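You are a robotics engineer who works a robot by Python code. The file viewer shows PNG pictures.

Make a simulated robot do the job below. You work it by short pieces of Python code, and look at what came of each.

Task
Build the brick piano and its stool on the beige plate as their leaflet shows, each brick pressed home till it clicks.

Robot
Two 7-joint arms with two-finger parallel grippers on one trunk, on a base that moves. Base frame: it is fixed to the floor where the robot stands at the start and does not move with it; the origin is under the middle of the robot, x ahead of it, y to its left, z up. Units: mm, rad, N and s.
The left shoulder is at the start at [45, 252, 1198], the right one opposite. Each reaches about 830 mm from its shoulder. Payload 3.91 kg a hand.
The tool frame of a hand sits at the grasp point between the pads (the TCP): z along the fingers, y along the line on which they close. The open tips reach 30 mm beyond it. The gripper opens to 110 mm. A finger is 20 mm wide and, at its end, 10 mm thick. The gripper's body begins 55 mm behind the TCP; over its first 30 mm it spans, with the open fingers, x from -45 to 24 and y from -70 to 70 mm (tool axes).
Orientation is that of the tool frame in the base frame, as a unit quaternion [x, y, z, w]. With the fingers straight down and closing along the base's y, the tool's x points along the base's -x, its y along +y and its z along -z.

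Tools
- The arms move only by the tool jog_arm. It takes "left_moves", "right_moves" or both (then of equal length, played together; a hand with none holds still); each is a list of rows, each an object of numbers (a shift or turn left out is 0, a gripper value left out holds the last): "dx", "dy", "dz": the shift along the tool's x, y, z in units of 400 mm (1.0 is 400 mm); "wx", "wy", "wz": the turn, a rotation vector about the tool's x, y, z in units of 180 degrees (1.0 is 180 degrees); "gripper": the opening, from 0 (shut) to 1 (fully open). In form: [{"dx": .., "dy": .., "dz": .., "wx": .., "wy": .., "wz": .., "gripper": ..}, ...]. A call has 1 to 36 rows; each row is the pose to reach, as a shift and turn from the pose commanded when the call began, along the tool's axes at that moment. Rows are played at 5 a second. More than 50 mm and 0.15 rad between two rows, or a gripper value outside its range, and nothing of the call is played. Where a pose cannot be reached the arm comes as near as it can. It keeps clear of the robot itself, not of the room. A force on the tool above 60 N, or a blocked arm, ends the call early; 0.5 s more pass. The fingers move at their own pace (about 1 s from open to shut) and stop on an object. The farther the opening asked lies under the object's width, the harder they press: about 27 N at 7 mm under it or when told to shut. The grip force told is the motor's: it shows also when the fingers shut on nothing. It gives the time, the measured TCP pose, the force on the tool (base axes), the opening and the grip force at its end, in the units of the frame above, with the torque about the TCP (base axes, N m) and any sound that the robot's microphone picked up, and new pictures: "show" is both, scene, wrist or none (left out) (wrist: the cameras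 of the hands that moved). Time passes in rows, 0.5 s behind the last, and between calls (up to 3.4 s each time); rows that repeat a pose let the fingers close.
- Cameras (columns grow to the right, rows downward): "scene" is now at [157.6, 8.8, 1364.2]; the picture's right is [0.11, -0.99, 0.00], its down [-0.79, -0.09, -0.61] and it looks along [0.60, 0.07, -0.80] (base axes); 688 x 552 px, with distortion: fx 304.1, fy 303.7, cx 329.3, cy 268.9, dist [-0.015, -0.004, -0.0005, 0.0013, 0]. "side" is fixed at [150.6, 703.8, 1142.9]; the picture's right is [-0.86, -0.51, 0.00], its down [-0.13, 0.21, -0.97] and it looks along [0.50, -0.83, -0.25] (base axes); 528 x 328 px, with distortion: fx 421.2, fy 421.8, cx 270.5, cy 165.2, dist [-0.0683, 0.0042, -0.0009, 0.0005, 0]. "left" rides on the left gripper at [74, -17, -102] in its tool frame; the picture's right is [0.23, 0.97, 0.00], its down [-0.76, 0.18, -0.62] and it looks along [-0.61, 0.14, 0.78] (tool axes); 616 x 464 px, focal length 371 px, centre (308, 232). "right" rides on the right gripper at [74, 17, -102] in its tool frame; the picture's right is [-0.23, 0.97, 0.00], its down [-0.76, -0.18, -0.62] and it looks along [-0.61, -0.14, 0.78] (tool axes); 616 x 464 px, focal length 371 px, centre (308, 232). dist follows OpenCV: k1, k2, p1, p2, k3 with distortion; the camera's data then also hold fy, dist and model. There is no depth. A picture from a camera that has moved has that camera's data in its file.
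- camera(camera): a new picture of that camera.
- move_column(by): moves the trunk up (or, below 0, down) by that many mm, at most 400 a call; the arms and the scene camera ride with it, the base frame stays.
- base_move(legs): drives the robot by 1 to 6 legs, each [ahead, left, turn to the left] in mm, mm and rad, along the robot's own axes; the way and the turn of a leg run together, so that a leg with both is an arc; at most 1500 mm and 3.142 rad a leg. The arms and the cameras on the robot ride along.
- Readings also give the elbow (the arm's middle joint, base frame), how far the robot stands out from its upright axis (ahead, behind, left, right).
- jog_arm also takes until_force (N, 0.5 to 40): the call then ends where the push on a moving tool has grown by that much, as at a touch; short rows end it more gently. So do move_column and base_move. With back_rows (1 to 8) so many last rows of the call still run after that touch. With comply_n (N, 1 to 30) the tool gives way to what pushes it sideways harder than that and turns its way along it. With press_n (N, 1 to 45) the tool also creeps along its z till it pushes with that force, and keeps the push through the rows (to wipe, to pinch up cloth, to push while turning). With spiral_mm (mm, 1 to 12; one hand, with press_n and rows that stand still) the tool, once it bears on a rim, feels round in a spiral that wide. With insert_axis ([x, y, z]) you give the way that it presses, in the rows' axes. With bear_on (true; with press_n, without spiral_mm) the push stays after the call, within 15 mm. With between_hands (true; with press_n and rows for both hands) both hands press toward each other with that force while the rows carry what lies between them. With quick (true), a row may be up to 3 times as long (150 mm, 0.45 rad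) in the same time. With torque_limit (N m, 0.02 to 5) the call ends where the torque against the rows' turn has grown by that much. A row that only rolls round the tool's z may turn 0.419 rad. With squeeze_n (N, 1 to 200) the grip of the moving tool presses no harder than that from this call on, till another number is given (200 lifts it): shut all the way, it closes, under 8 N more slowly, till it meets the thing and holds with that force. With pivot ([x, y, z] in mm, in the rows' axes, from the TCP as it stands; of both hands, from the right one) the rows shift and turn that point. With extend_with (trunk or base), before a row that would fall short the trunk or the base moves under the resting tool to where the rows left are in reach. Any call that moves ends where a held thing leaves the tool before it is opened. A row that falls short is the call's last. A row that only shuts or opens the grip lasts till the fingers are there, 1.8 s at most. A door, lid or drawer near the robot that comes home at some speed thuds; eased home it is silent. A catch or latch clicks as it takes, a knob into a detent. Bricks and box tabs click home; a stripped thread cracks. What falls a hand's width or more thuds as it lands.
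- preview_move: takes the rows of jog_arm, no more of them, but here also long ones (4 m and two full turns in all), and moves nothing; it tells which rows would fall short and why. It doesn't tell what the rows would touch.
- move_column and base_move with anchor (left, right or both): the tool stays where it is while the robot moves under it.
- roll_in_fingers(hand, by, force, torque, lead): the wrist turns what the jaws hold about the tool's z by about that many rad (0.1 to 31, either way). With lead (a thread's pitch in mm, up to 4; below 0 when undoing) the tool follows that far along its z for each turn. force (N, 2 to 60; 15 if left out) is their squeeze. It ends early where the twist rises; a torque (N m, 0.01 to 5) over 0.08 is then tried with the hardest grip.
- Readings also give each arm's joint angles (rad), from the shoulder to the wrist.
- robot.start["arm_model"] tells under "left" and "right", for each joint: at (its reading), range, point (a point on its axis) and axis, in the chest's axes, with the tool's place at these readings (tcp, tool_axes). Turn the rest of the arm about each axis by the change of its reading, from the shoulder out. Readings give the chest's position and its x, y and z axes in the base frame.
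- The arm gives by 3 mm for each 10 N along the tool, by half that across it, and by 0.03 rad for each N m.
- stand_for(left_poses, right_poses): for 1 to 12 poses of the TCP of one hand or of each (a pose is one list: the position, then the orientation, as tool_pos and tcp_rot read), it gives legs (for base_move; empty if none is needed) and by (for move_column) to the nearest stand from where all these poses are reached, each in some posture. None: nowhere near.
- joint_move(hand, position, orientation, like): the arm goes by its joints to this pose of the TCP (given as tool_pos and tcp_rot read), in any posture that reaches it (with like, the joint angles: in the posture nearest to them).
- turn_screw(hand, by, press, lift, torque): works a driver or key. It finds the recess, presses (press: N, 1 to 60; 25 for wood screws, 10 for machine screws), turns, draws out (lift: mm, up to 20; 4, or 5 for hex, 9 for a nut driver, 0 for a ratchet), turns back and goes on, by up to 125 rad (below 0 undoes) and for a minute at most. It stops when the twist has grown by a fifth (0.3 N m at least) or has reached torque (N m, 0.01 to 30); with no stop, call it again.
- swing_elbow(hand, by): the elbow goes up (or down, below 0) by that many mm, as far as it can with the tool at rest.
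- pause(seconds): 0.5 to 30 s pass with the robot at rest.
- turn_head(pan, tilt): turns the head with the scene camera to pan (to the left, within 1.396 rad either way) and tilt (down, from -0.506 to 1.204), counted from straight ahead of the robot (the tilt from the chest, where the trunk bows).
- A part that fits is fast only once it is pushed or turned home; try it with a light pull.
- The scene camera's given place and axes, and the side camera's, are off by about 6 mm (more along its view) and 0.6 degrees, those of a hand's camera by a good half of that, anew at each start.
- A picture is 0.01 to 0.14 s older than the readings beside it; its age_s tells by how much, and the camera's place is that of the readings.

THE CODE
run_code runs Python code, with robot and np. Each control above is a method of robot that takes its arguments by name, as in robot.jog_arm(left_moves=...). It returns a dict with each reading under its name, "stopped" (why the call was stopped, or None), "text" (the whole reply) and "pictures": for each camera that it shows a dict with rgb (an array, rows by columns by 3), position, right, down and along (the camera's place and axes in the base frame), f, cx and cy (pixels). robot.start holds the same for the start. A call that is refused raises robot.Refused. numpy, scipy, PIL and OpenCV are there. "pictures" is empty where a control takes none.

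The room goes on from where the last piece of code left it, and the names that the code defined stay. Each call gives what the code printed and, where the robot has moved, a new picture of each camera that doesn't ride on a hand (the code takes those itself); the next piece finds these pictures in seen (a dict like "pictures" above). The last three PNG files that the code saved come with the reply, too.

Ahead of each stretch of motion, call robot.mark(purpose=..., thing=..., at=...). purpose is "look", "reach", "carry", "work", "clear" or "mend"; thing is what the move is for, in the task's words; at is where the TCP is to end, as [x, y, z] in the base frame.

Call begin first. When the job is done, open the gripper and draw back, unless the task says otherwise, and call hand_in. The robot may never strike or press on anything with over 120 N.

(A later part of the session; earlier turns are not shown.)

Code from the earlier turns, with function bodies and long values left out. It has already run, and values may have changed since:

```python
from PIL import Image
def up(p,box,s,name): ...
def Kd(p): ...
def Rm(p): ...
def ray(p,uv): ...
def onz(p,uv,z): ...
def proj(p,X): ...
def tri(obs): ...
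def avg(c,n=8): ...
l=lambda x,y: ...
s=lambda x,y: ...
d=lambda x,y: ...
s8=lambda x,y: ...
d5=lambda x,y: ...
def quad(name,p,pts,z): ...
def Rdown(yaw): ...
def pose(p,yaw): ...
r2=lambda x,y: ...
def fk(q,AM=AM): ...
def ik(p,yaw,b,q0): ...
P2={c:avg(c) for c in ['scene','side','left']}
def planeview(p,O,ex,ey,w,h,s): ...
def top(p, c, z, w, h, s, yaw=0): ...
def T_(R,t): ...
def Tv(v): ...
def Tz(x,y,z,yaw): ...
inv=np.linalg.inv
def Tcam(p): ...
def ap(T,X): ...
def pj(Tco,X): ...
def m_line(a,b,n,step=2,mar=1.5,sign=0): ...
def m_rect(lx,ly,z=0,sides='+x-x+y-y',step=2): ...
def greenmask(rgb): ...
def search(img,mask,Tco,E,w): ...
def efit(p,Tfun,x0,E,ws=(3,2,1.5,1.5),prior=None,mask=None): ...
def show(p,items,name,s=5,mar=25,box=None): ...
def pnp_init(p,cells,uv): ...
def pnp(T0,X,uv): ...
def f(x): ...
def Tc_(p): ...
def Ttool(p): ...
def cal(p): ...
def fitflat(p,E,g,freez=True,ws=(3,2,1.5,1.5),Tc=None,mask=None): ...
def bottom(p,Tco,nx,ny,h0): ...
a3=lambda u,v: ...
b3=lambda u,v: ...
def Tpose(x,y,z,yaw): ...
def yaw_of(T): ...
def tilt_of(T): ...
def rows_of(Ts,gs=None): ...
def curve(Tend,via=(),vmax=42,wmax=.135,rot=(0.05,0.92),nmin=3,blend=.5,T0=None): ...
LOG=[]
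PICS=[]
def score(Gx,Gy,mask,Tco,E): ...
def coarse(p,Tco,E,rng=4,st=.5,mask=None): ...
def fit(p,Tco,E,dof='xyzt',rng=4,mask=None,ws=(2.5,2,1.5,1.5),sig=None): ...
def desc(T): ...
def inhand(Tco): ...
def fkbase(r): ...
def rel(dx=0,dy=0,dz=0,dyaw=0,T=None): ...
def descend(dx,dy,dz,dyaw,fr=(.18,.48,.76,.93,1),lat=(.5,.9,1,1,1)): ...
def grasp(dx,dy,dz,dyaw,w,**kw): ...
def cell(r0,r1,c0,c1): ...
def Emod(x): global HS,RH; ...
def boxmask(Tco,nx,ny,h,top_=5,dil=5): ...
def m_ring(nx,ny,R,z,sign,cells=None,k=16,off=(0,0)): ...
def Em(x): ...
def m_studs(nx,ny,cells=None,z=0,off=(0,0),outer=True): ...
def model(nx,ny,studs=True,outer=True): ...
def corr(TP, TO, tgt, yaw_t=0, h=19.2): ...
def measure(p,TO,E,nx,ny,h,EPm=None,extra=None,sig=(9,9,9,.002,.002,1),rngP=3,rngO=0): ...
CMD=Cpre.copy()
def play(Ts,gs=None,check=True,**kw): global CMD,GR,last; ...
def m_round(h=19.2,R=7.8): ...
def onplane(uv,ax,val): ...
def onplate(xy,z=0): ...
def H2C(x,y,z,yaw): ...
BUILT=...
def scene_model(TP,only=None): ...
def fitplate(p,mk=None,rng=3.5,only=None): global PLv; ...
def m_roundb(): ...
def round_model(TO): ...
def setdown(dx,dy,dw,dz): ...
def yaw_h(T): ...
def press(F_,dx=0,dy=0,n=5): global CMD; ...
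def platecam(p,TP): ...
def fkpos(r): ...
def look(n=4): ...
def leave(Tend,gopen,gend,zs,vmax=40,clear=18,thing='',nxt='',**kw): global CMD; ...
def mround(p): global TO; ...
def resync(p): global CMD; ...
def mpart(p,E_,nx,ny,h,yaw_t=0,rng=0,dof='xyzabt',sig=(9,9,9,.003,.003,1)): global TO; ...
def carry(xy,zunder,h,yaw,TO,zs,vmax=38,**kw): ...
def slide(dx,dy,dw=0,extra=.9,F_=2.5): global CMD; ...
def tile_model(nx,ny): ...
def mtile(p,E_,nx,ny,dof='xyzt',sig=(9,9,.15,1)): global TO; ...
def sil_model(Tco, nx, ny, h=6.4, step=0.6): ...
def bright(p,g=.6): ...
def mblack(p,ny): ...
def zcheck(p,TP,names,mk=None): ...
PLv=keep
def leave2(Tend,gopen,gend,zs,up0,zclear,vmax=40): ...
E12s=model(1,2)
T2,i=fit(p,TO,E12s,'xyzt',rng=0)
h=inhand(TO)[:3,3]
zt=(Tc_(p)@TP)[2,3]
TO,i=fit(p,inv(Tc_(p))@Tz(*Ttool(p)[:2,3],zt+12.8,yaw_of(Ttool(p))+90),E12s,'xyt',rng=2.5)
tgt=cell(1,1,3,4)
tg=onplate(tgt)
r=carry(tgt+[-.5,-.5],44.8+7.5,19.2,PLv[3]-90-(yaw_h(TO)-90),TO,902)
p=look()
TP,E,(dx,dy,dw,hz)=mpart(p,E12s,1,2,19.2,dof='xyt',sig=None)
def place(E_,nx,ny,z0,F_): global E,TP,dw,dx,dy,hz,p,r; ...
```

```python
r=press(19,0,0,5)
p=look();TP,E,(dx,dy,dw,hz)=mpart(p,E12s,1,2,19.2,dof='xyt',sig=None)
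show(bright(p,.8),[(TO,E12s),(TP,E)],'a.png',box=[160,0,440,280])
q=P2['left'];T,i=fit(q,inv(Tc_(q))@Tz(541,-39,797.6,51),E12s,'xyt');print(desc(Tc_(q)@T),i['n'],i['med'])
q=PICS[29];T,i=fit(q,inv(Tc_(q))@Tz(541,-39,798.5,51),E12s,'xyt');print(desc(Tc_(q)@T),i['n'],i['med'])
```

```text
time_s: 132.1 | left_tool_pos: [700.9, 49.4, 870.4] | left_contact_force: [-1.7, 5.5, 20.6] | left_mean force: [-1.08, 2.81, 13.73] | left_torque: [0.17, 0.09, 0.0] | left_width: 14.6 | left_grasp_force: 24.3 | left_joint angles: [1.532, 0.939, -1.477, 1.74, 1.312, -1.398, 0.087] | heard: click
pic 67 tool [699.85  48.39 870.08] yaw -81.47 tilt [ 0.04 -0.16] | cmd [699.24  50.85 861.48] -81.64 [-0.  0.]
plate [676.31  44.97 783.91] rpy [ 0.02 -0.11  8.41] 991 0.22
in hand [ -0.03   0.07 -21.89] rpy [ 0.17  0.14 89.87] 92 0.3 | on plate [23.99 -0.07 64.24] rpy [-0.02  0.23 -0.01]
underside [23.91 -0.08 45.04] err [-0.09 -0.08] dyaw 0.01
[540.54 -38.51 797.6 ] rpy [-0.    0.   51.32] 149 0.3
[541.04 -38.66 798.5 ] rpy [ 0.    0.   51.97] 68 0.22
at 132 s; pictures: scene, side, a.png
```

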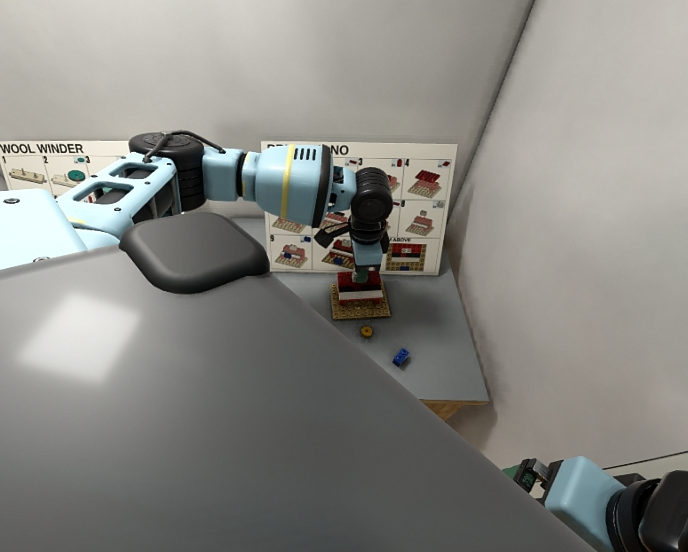

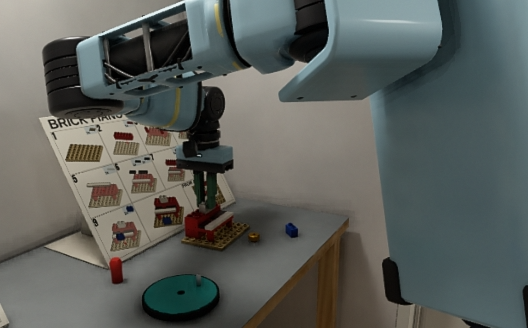

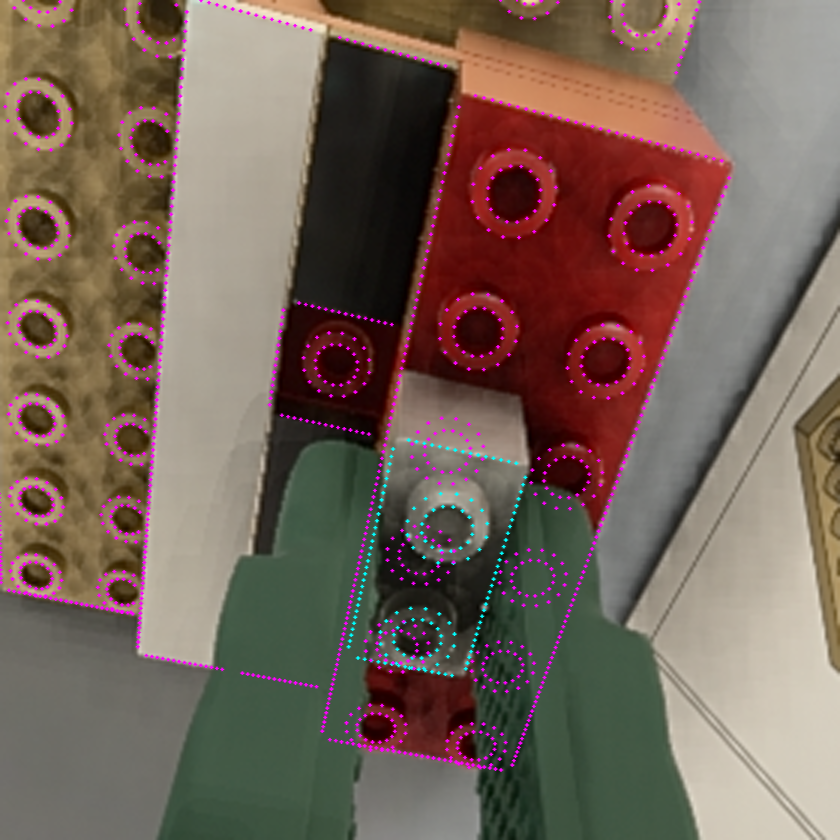

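```python
BUILT.append(dict(n='w2',c=cell(1,1,3,4),nx=1,ny=2,z=64,h=19.2,studs=True))
robot.mark(purpose="reach",thing="blue 1x2 brick",at=[540,-39,819])
r=leave2(Tpose(540.3,-38,846,-38.5),30,30,899,6.5,891)
p=look();resync(p)
TO,i=fit(p,inv(Tc_(p))@Tz(540.6,-38.6,798.3,51.5),E12s,'xyt');print(desc(Tc_(p)@TO),i['n'],i['med'],'hand',desc(inhand(TO)))
T2,i=fit(p,TO,E12s,'xyzt',rng=0);print(desc(Tc_(p)@T2),i['n'],i['med'],'hand',desc(inhand(T2)))
TP,E=fitplate(p,rng=5)
show(p,[(TO,E12s),(TP,E)],'a.png',box=[0,0,616,380])
```

```text
[[699.0, 51.0, 877.0, -82.0, 30.0], [699.0, 51.0, 891.0, -82.0, 30.0], [689.0, 45.0, 897.0, -81.0, 30.0], [663.0, 31.0, 899.0, -76.0, 30.0], [637.0, 16.0, 899.0, -68.0, 30.0], [613.0, 3.0, 899.0, -61.0, 30.0], [590.0, -10.0, 899.0, -53.0, 30.0], [565.0, -24.0, 895.0, -46.0, 30.0], [544.0, -36.0, 877.0, -40.0, 30.0], [540.0, -38.0, 857.0, -39.0, 30.0], [540.0, -38.0, 846.0, -39.0, 30.0]]
time_s: 135.3 | left_tool_pos: [539.6, -38.3, 846.5] | left_contact_force: [0.4, 0.2, -0.1] | left_torque: [0.01, 0.02, -0.01] | left_width: 29.7 | left_grasp_force: 0.1 | left_joint angles: [1.44, 0.618, -1.497, 1.915, 1.14, -1.508, 1.319]
pic 68 tool [539.24 -39.83 846.78] yaw -38.46 tilt [-0.09 -0.04] | cmd [540.3 -38.  846. ] -38.50 [-0.  0.]
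[539.37 -39.78 798.3 ] rpy [ 0.    0.   51.41] 133 0.39 hand [  0.11   0.19 -48.48] rpy [-0.05 -0.09 89.87]
[540.38 -40.29 796.12] rpy [ 0.    0.   51.62] 140 0.25 hand [  1.22   0.42 -50.65] rpy [-0.05 -0.09 90.08]
plate [675.51  45.19 785.01] rpy [-0.09 -0.11  8.35] 864 0.18
at 135 s; pictures: scene, side, a.png
```

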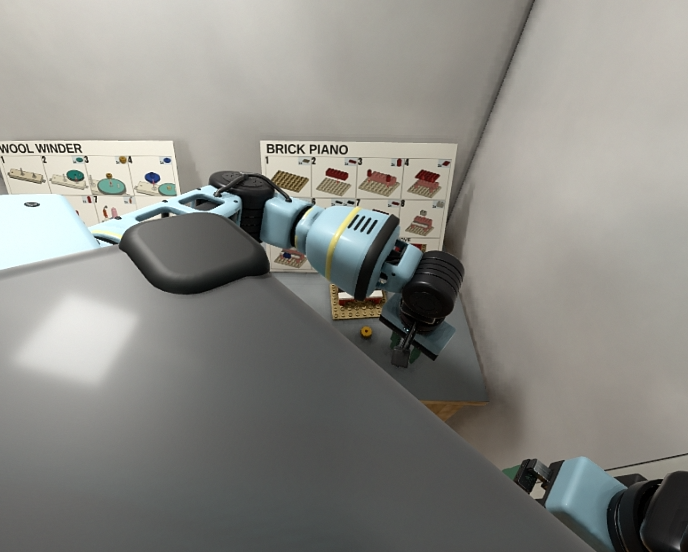

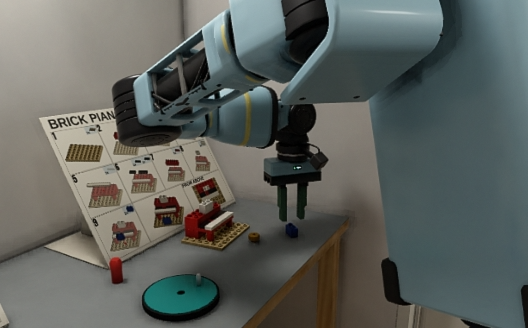

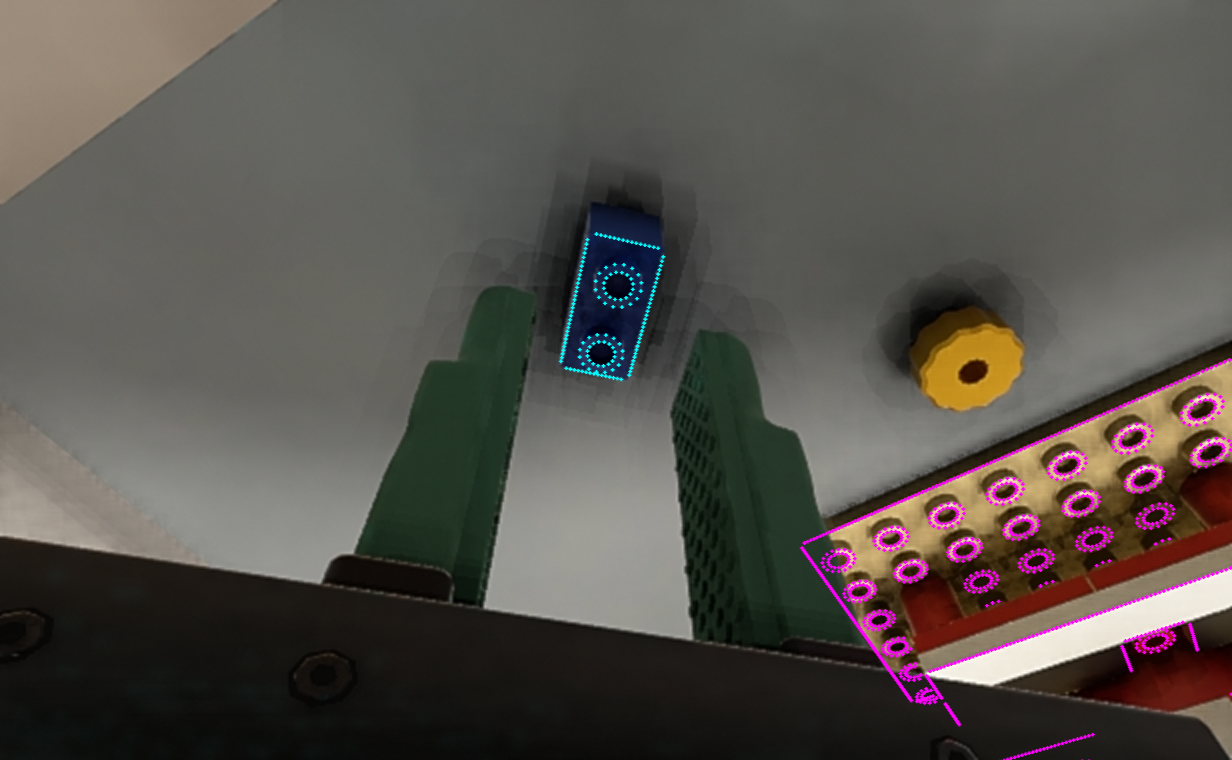

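```python
zt=(Tc_(p)@TP)[2,3]
TO,i=fit(p,inv(Tc_(p))@Tz(539.5,-39.8,zt+12.8,51.5),E12s,'xyt');h=inhand(TO)[:3,3];print(h,yaw_h(TO))
r=grasp(h[0],h[1],h[2]+22.5,yaw_h(TO)-90,15.6)
p=look();TP,E=fitplate(p);zt=(Tc_(p)@TP)[2,3]
TO,i=fit(p,inv(Tc_(p))@Tz(*Ttool(p)[:2,3],zt+12.8,yaw_of(Ttool(p))+90),E12s,'xyt',rng=2.5);print(desc(inhand(TO)),i['n'],i['med'])
show(bright(p,.7),[(TO,E12s)],'b.png',s=6,mar=35)
assert 13<r['left_width']<17 and abs(inhand(TO)[2,3]+22.5)<1.6 and abs(inhand(TO)[1,3])<.7
tgt=cell(5,5,3,4);tg=onplate(tgt)
robot.mark(purpose="carry",thing="blue 1x2 brick",at=[tg[0],tg[1],826])
r=carry(tgt+[-.5,-.3],7.5,19.2,PLv[3]-90-(yaw_h(TO)-90),TO,860)
p=look();TP,E,(dx,dy,dw,hz)=mpart(p,E12s,1,2,19.2,dof='xyt',sig=None)
show(bright(p,.8),[(TO,E12s),(TP,E)],'a.png',box=[180,0,616,320])
```

```text
[  0.36   0.23 -48.96] 90.02064195408813
time_s: 137.0 | left_tool_pos: [542.3, -39.7, 820.1] | left_contact_force: [-1.0, 0.8, 0.0] | left_mean force: [0.08, -0.19, 0.08] | left_torque: [0.0, 0.01, 0.0] | left_width: 14.8 | left_grasp_force: 20.8 | left_joint angles: [1.398, 0.604, -1.515, 1.862, 1.096, -1.463, 1.295]
pic 69 tool [540.77 -41.09 819.98] yaw -38.53 tilt [-0.05 -0.06] | cmd [540.04 -38.56 819.31] -38.48 [-0.  0.]
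plate [675.89  44.83 785.  ] rpy [-0.04 -0.28  8.29] 656 0.18
[ -1.44   0.06 -22.18] rpy [ 0.   -0.07 89.68] 112 0.37
time_s: 139.3 | left_tool_pos: [638.0, 37.9, 832.4] | left_contact_force: [0.6, 0.9, -0.1] | left_torque: [-0.04, 0.01, -0.01] | left_width: 14.7 | left_grasp_force: 20.1 | left_joint angles: [1.471, 0.888, -1.548, 1.862, 1.206, -1.349, 0.286]
pic 70 tool [636.48  37.21 832.25] yaw -81.52 tilt [0.06 0.05] | cmd [635.42  38.47 832.18] -81.39 [0. 0.]
plate [675.18  45.53 784.17] rpy [0.12 0.02 8.36] 1033 0.24
in hand [ -1.4    0.04 -22.18] rpy [ 0.   -0.07 90.  ] 100 0.33 | on plate [-39.44  -1.14  25.89] rpy [-0.08 -0.16  0.12]
underside [-39.39  -1.17   6.69] err [ 0.61 -1.17] dyaw -0.12
at 139 s; pictures: scene, side, b.png, a.png
```

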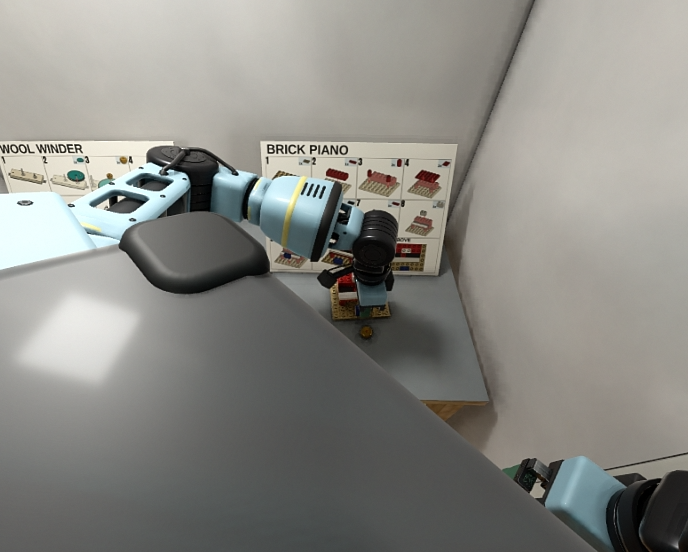

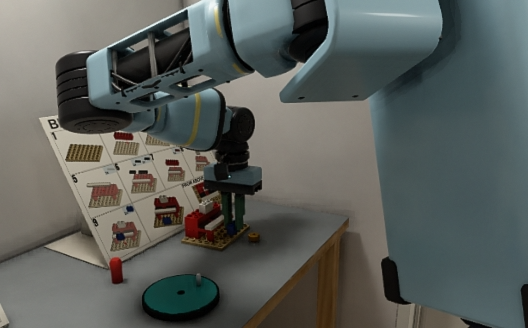

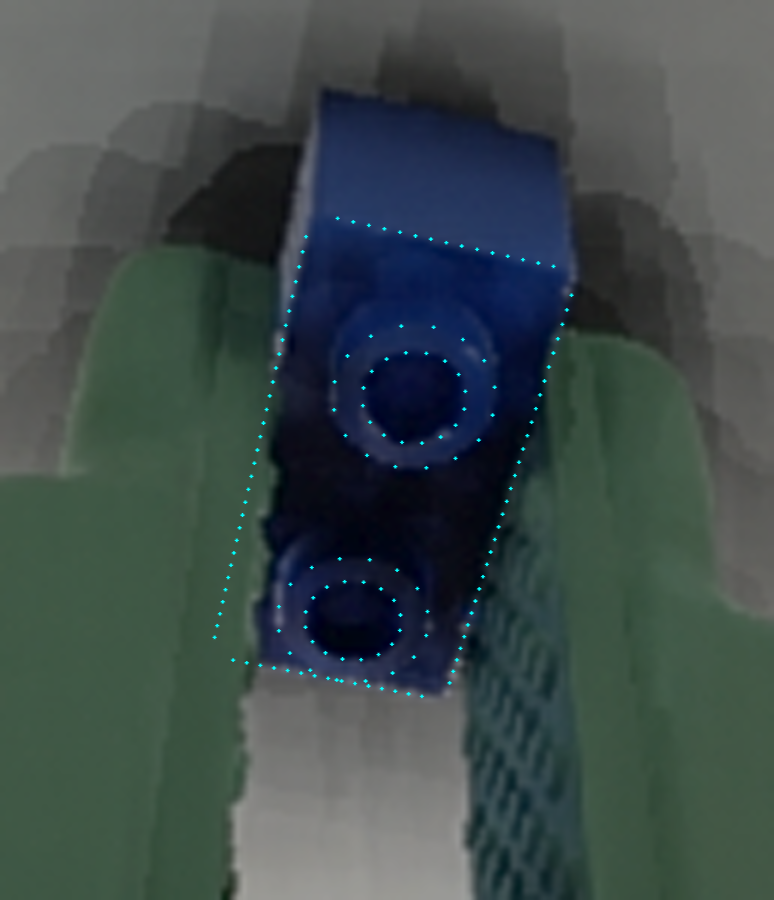

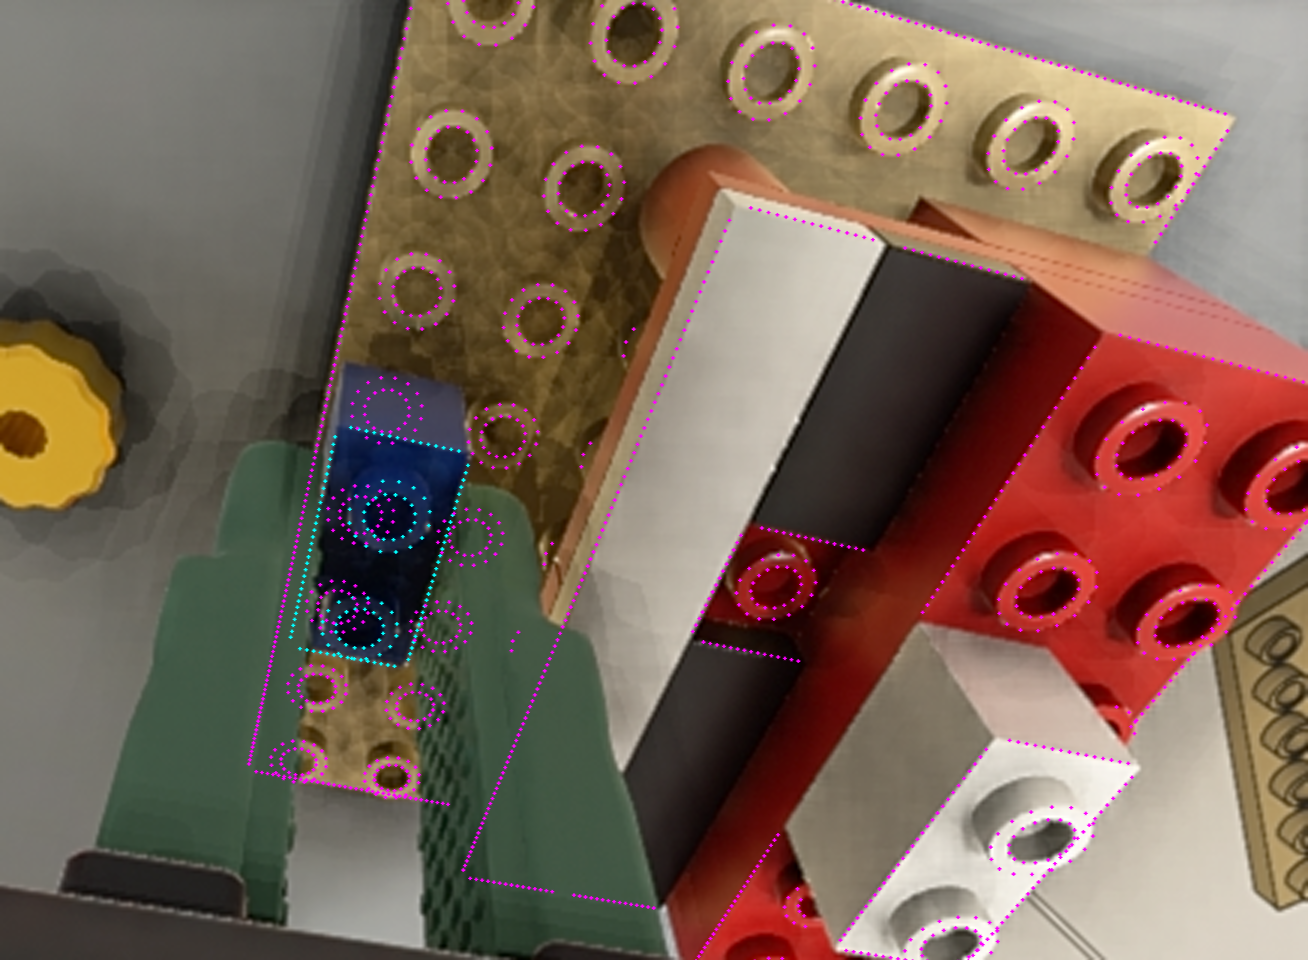

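```python
def place(E_,nx,ny,z0,F_):
    global p,TP,E,dx,dy,dw,hz,r
    r=setdown(dx*.9,dy*.8,dw,hz-z0-2.3)
    p=look();TP,E,(dx,dy,dw,hz)=mpart(p,E_,nx,ny,19.2,dof='xyt',sig=None)
    ok=lambda:(hz-z0<3.5 and np.hypot(dx,dy)<.7) or (hz-z0<3.9 and np.hypot(dx,dy)<.35)
    if not ok():
        r=slide(dx,dy,dw)
        p=look();TP,E,(dx,dy,dw,hz)=mpart(p,E_,nx,ny,19.2,dof='xyt',sig=None)
    if ok() and abs(dw)<1.2:
        r=press(F_,0,0,5)
        p=look();TP,E,(dx,dy,dw,hz)=mpart(p,E_,nx,ny,19.2,dof='xyt',sig=None)
robot.mark(purpose="work",thing="blue 1x2 brick",at=[635,39,825])
place(E12s,1,2,0,19)
show(bright(p,.8),[(TO,E12s),(TP,E)],'a.png',box=[180,0,616,320])
```

```text
time_s: 140.3 | left_tool_pos: [637.3, 38.6, 828.6] | left_contact_force: [-0.5, 1.6, 2.2] | left_torque: [0.05, -0.02, 0.01] | left_width: 14.7 | left_grasp_force: 20.6 | left_joint angles: [1.464, 0.887, -1.55, 1.862, 1.199, -1.344, 0.29]
pic 71 tool [635.29  37.91 829.04] yaw -81.48 tilt [0.06 0.  ] | cmd [634.78  39.44 827.79] -81.51 [0. 0.]
plate [674.72  45.13 784.1 ] rpy [0.14 0.04 8.56] 1033 0.23
in hand [ -1.4    0.05 -22.18] rpy [ 0.   -0.07 89.95] 101 0.33 | on plate [-40.01   0.19  22.74] rpy [-0.15 -0.18 -0.08]
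underside [-39.95   0.14   3.54] err [0.05 0.14] dyaw 0.08
time_s: 141.5 | left_tool_pos: [637.0, 37.7, 825.4] | left_contact_force: [-0.4, 3.6, 19.4] | left_mean force: [0.31, 2.88, 13.06] | left_torque: [0.19, 0.08, 0.01] | left_width: 14.7 | left_grasp_force: 20.6 | left_joint angles: [1.457, 0.881, -1.55, 1.85, 1.196, -1.34, 0.284] | heard: click
pic 72 tool [636.16  37.35 826.9 ] yaw -81.47 tilt [ 0.08 -0.07] | cmd [634.78  39.44 816.92] -81.51 [0. 0.]
plate [675.6   44.59 785.32] rpy [0.03 0.11 8.59] 987 0.24
in hand [ -1.39   0.01 -22.18] rpy [ 0.   -0.07 89.65] 105 0.3 | on plate [-40.08   0.11  19.33] rpy [-0.12 -0.25 -0.41]
underside [-40.     0.07   0.13] err [-0.    0.07] dyaw 0.41
at 142 s; pictures: scene, side, a.png
```

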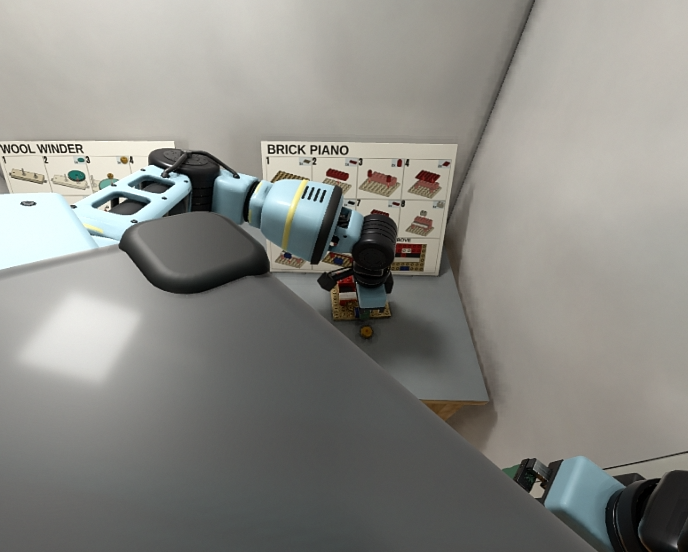

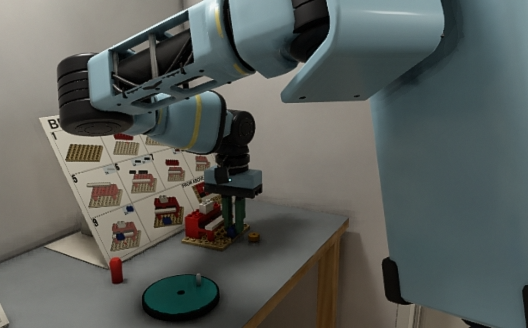

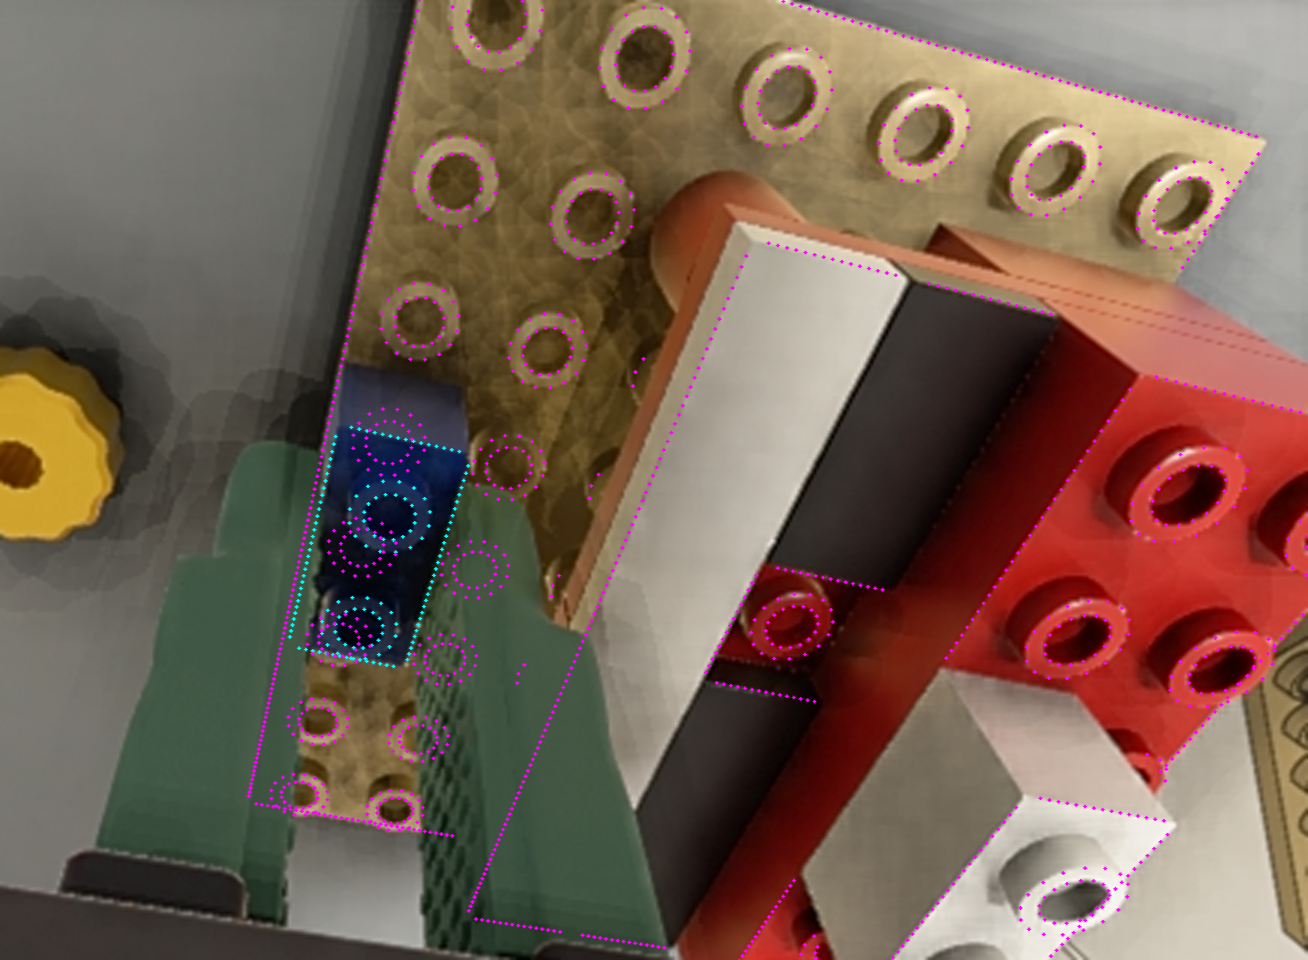

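```python
BUILT.append(dict(n='blue',c=cell(5,5,3,4),nx=1,ny=2,z=19.2,h=19.2,studs=True))
robot.mark(purpose="clear",thing="brick piano and stool",at=[600,125,950])
U=CMD.copy();U[2,3]+=6.3
Ts=[U,U,rel(0,0,10,0,U),rel(0,0,32,0,U)]
V=Ts[-1];C=curve(Tpose(600,125,950,-55),via=[[V[0,3]-4,V[1,3],915]],T0=V,vmax=38,wmax=.14,rot=(.25,.95))
gs=[None,21,21,21]+[21,30]+list(np.linspace(50,110,len(C)-2))
print(np.array([np.r_[T[:3,3],yaw_of(T),g or 0] for T,g in zip(Ts+C,gs)]).round(0).tolist())
r=play(Ts+C,gs)
p=look(8)
TP,E=fitplate(p,only=['plate']);zcheck(p,TP,['p1','w6','t2','t3','B','w2','blue'])
show(p,[(TP,scene_model(TP))],'b.png',s=6,mar=15)
U_=pj(TP,scene_model(TP)[:,:3]);b=np.r_[np.maximum(U_.min(0)-25,0),np.minimum(U_.max(0)+25,[616,464])].astype(int)
Image.fromarray(p['rgb']).crop(tuple(b)).rotate(180).resize(((b[2]-b[0])*5,(b[3]-b[1])*5),Image.LANCZOS).save('a.png')
sc=avg('scene');sd=avg('side')
a=Image.fromarray(sc['rgb']).crop((310,232,430,342)).resize((720,660),Image.LANCZOS);b=Image.fromarray(sd['rgb']).crop((145,160,265,270)).resize((720,660),Image.LANCZOS)
Image.fromarray(np.hstack([a,b])).save('c.png')
print([l_ for t in LOG for l_ in t.split('\n') if 'heard' in l_])
```

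```text
[[635.0, 39.0, 823.0, -82.0, 0.0], [635.0, 39.0, 823.0, -82.0, 21.0], [635.0, 39.0, 833.0, -82.0, 21.0], [635.0, 39.0, 855.0, -82.0, 21.0], [634.0, 39.0, 867.0, -82.0, 21.0], [631.0, 42.0, 890.0, -82.0, 30.0], [626.0, 56.0, 913.0, -76.0, 50.0], [620.0, 70.0, 925.0, -70.0, 62.0], [614.0, 87.0, 934.0, -64.0, 74.0], [608.0, 103.0, 941.0, -58.0, 86.0], [603.0, 118.0, 947.0, -55.0, 98.0], [600.0, 125.0, 950.0, -55.0, 110.0]]
time_s: 144.6 | left_tool_pos: [600.9, 124.7, 949.3] | left_contact_force: [0.7, 0.8, 0.7] | left_torque: [0.0, 0.0, 0.0] | left_width: 109.9 | left_grasp_force: 0.0 | left_joint angles: [1.546, 1.215, -1.374, 2.3, 1.375, -1.541, 0.813]
pic 73 tool [600.09 123.24 950.16] yaw -54.91 tilt [ 0.15 -0.21] | cmd [600. 125. 950.] -55.00 [-0.  0.]
plate [675.39  44.93 784.63] rpy [-0.   -0.01  8.68] 745 0.13
p1 dz -0.06 32 0.16
w6 dz 0.34 219 0.15
t2 dz -0.08 79 0.18
t3 dz -0.26 119 0.07
B dz -0.02 348 0.23
w2 dz 0.27 149 0.2
blue dz -0.14 148 0.17
['heard: click', 'heard: click', 'heard: click', 'heard: click', 'heard: click', 'heard: click', 'heard: click', 'heard: pop', 'heard: click', 'heard: click', 'heard: click', 'heard: click', 'heard: click']
at 145 s; pictures: scene, side, b.png, a.png, c.png
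```

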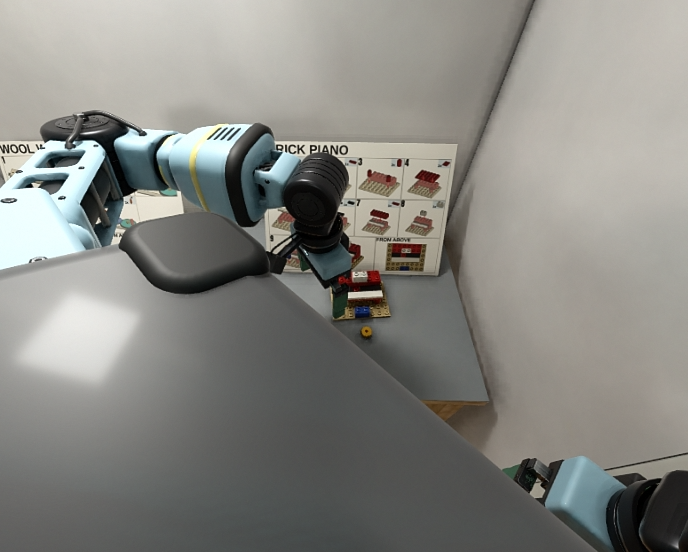

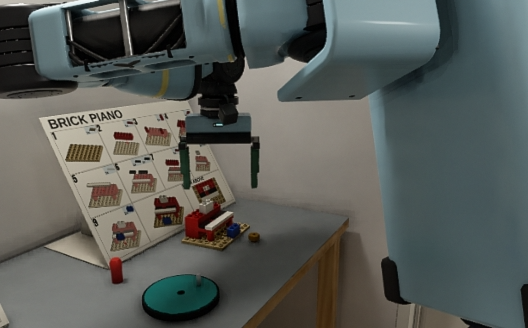

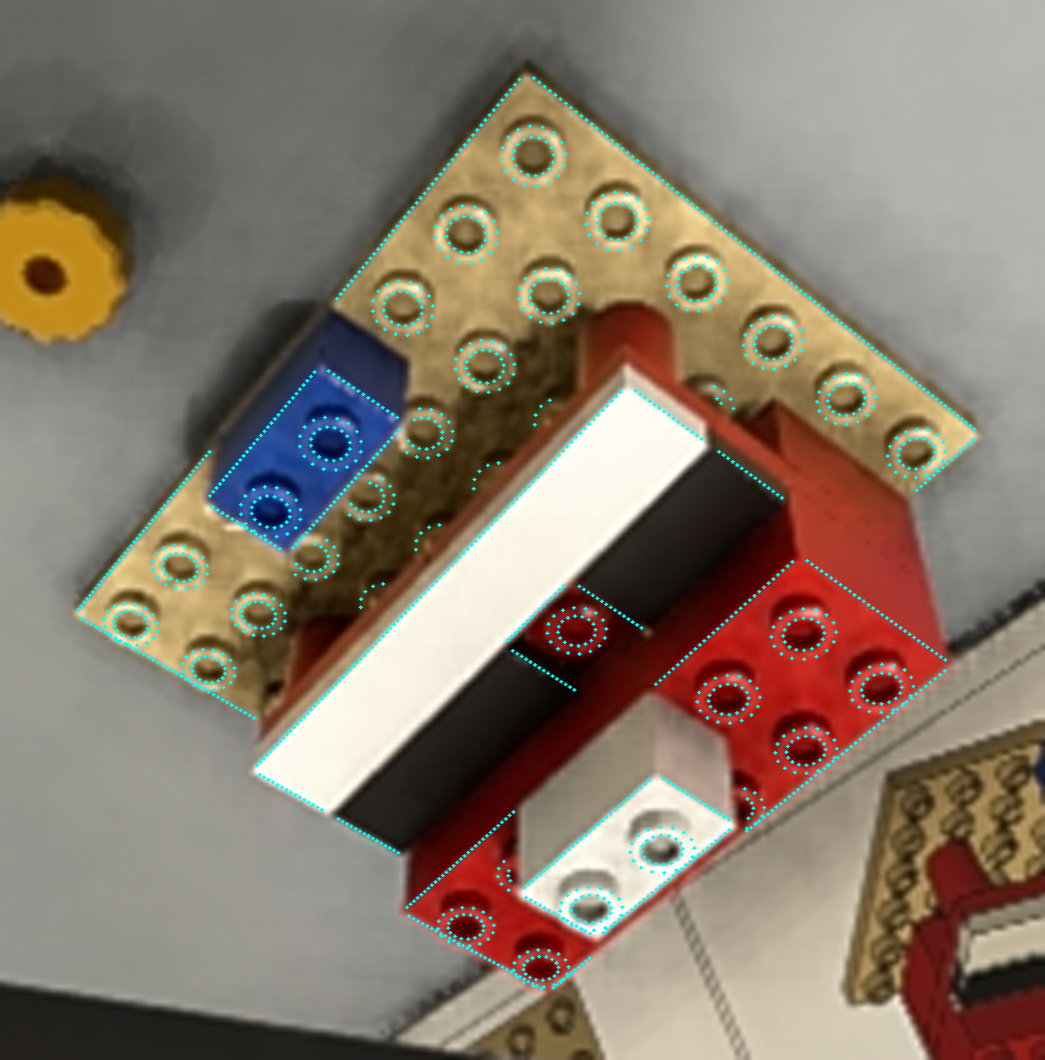

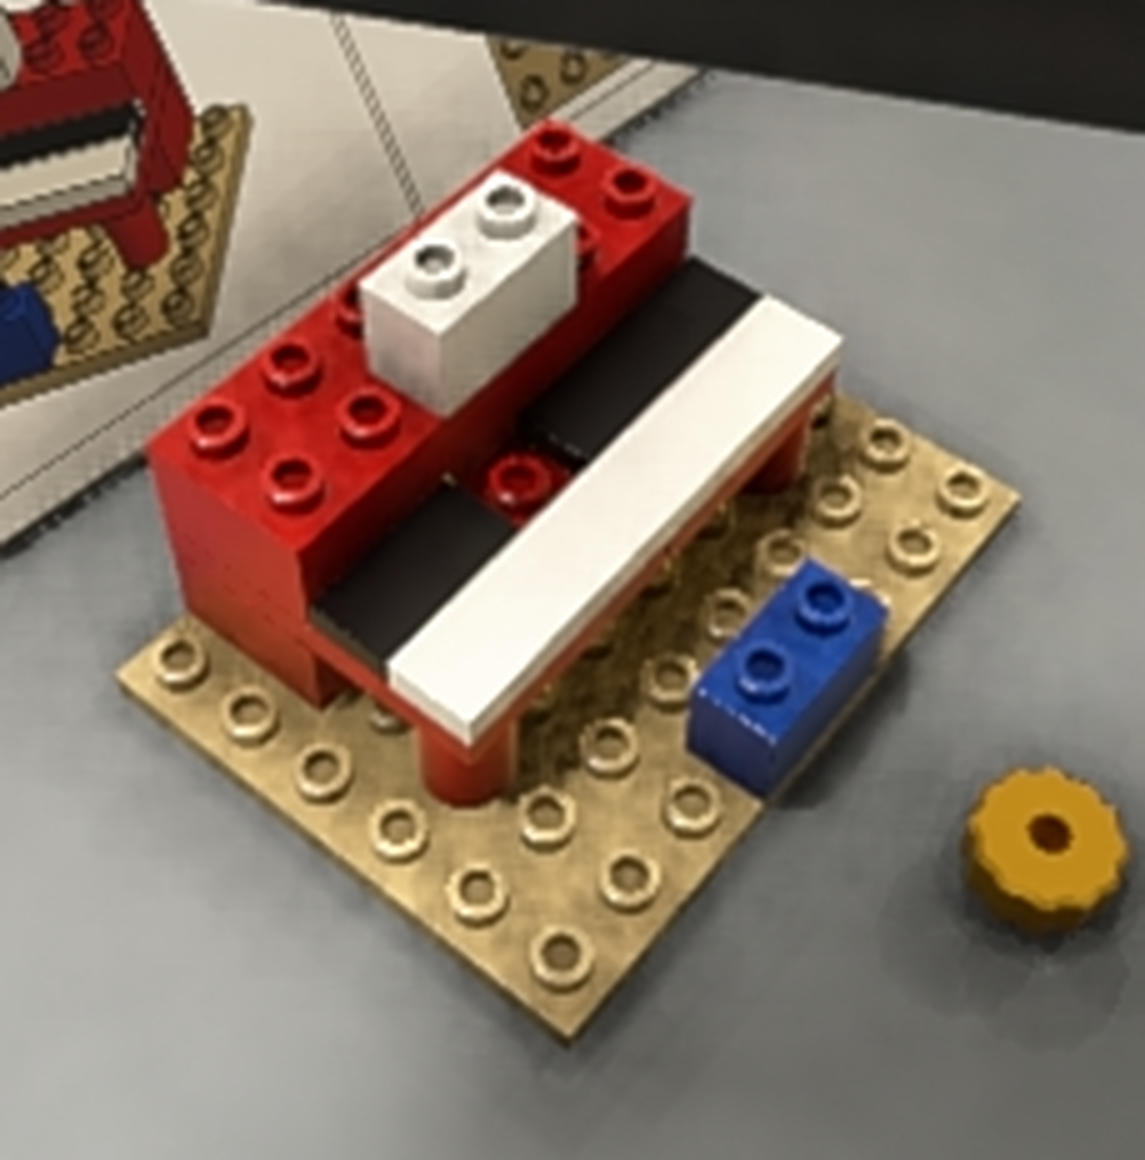

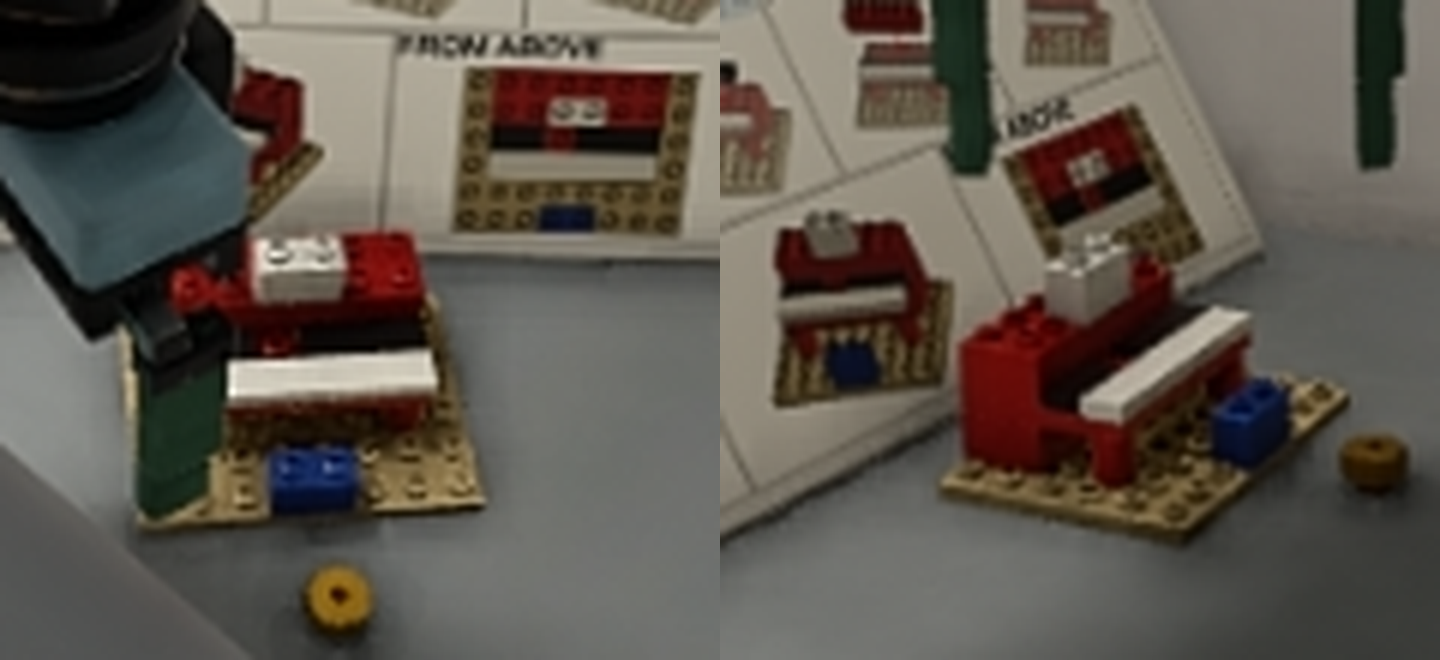

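Request:
hand_in()

```text
Handed in.
```

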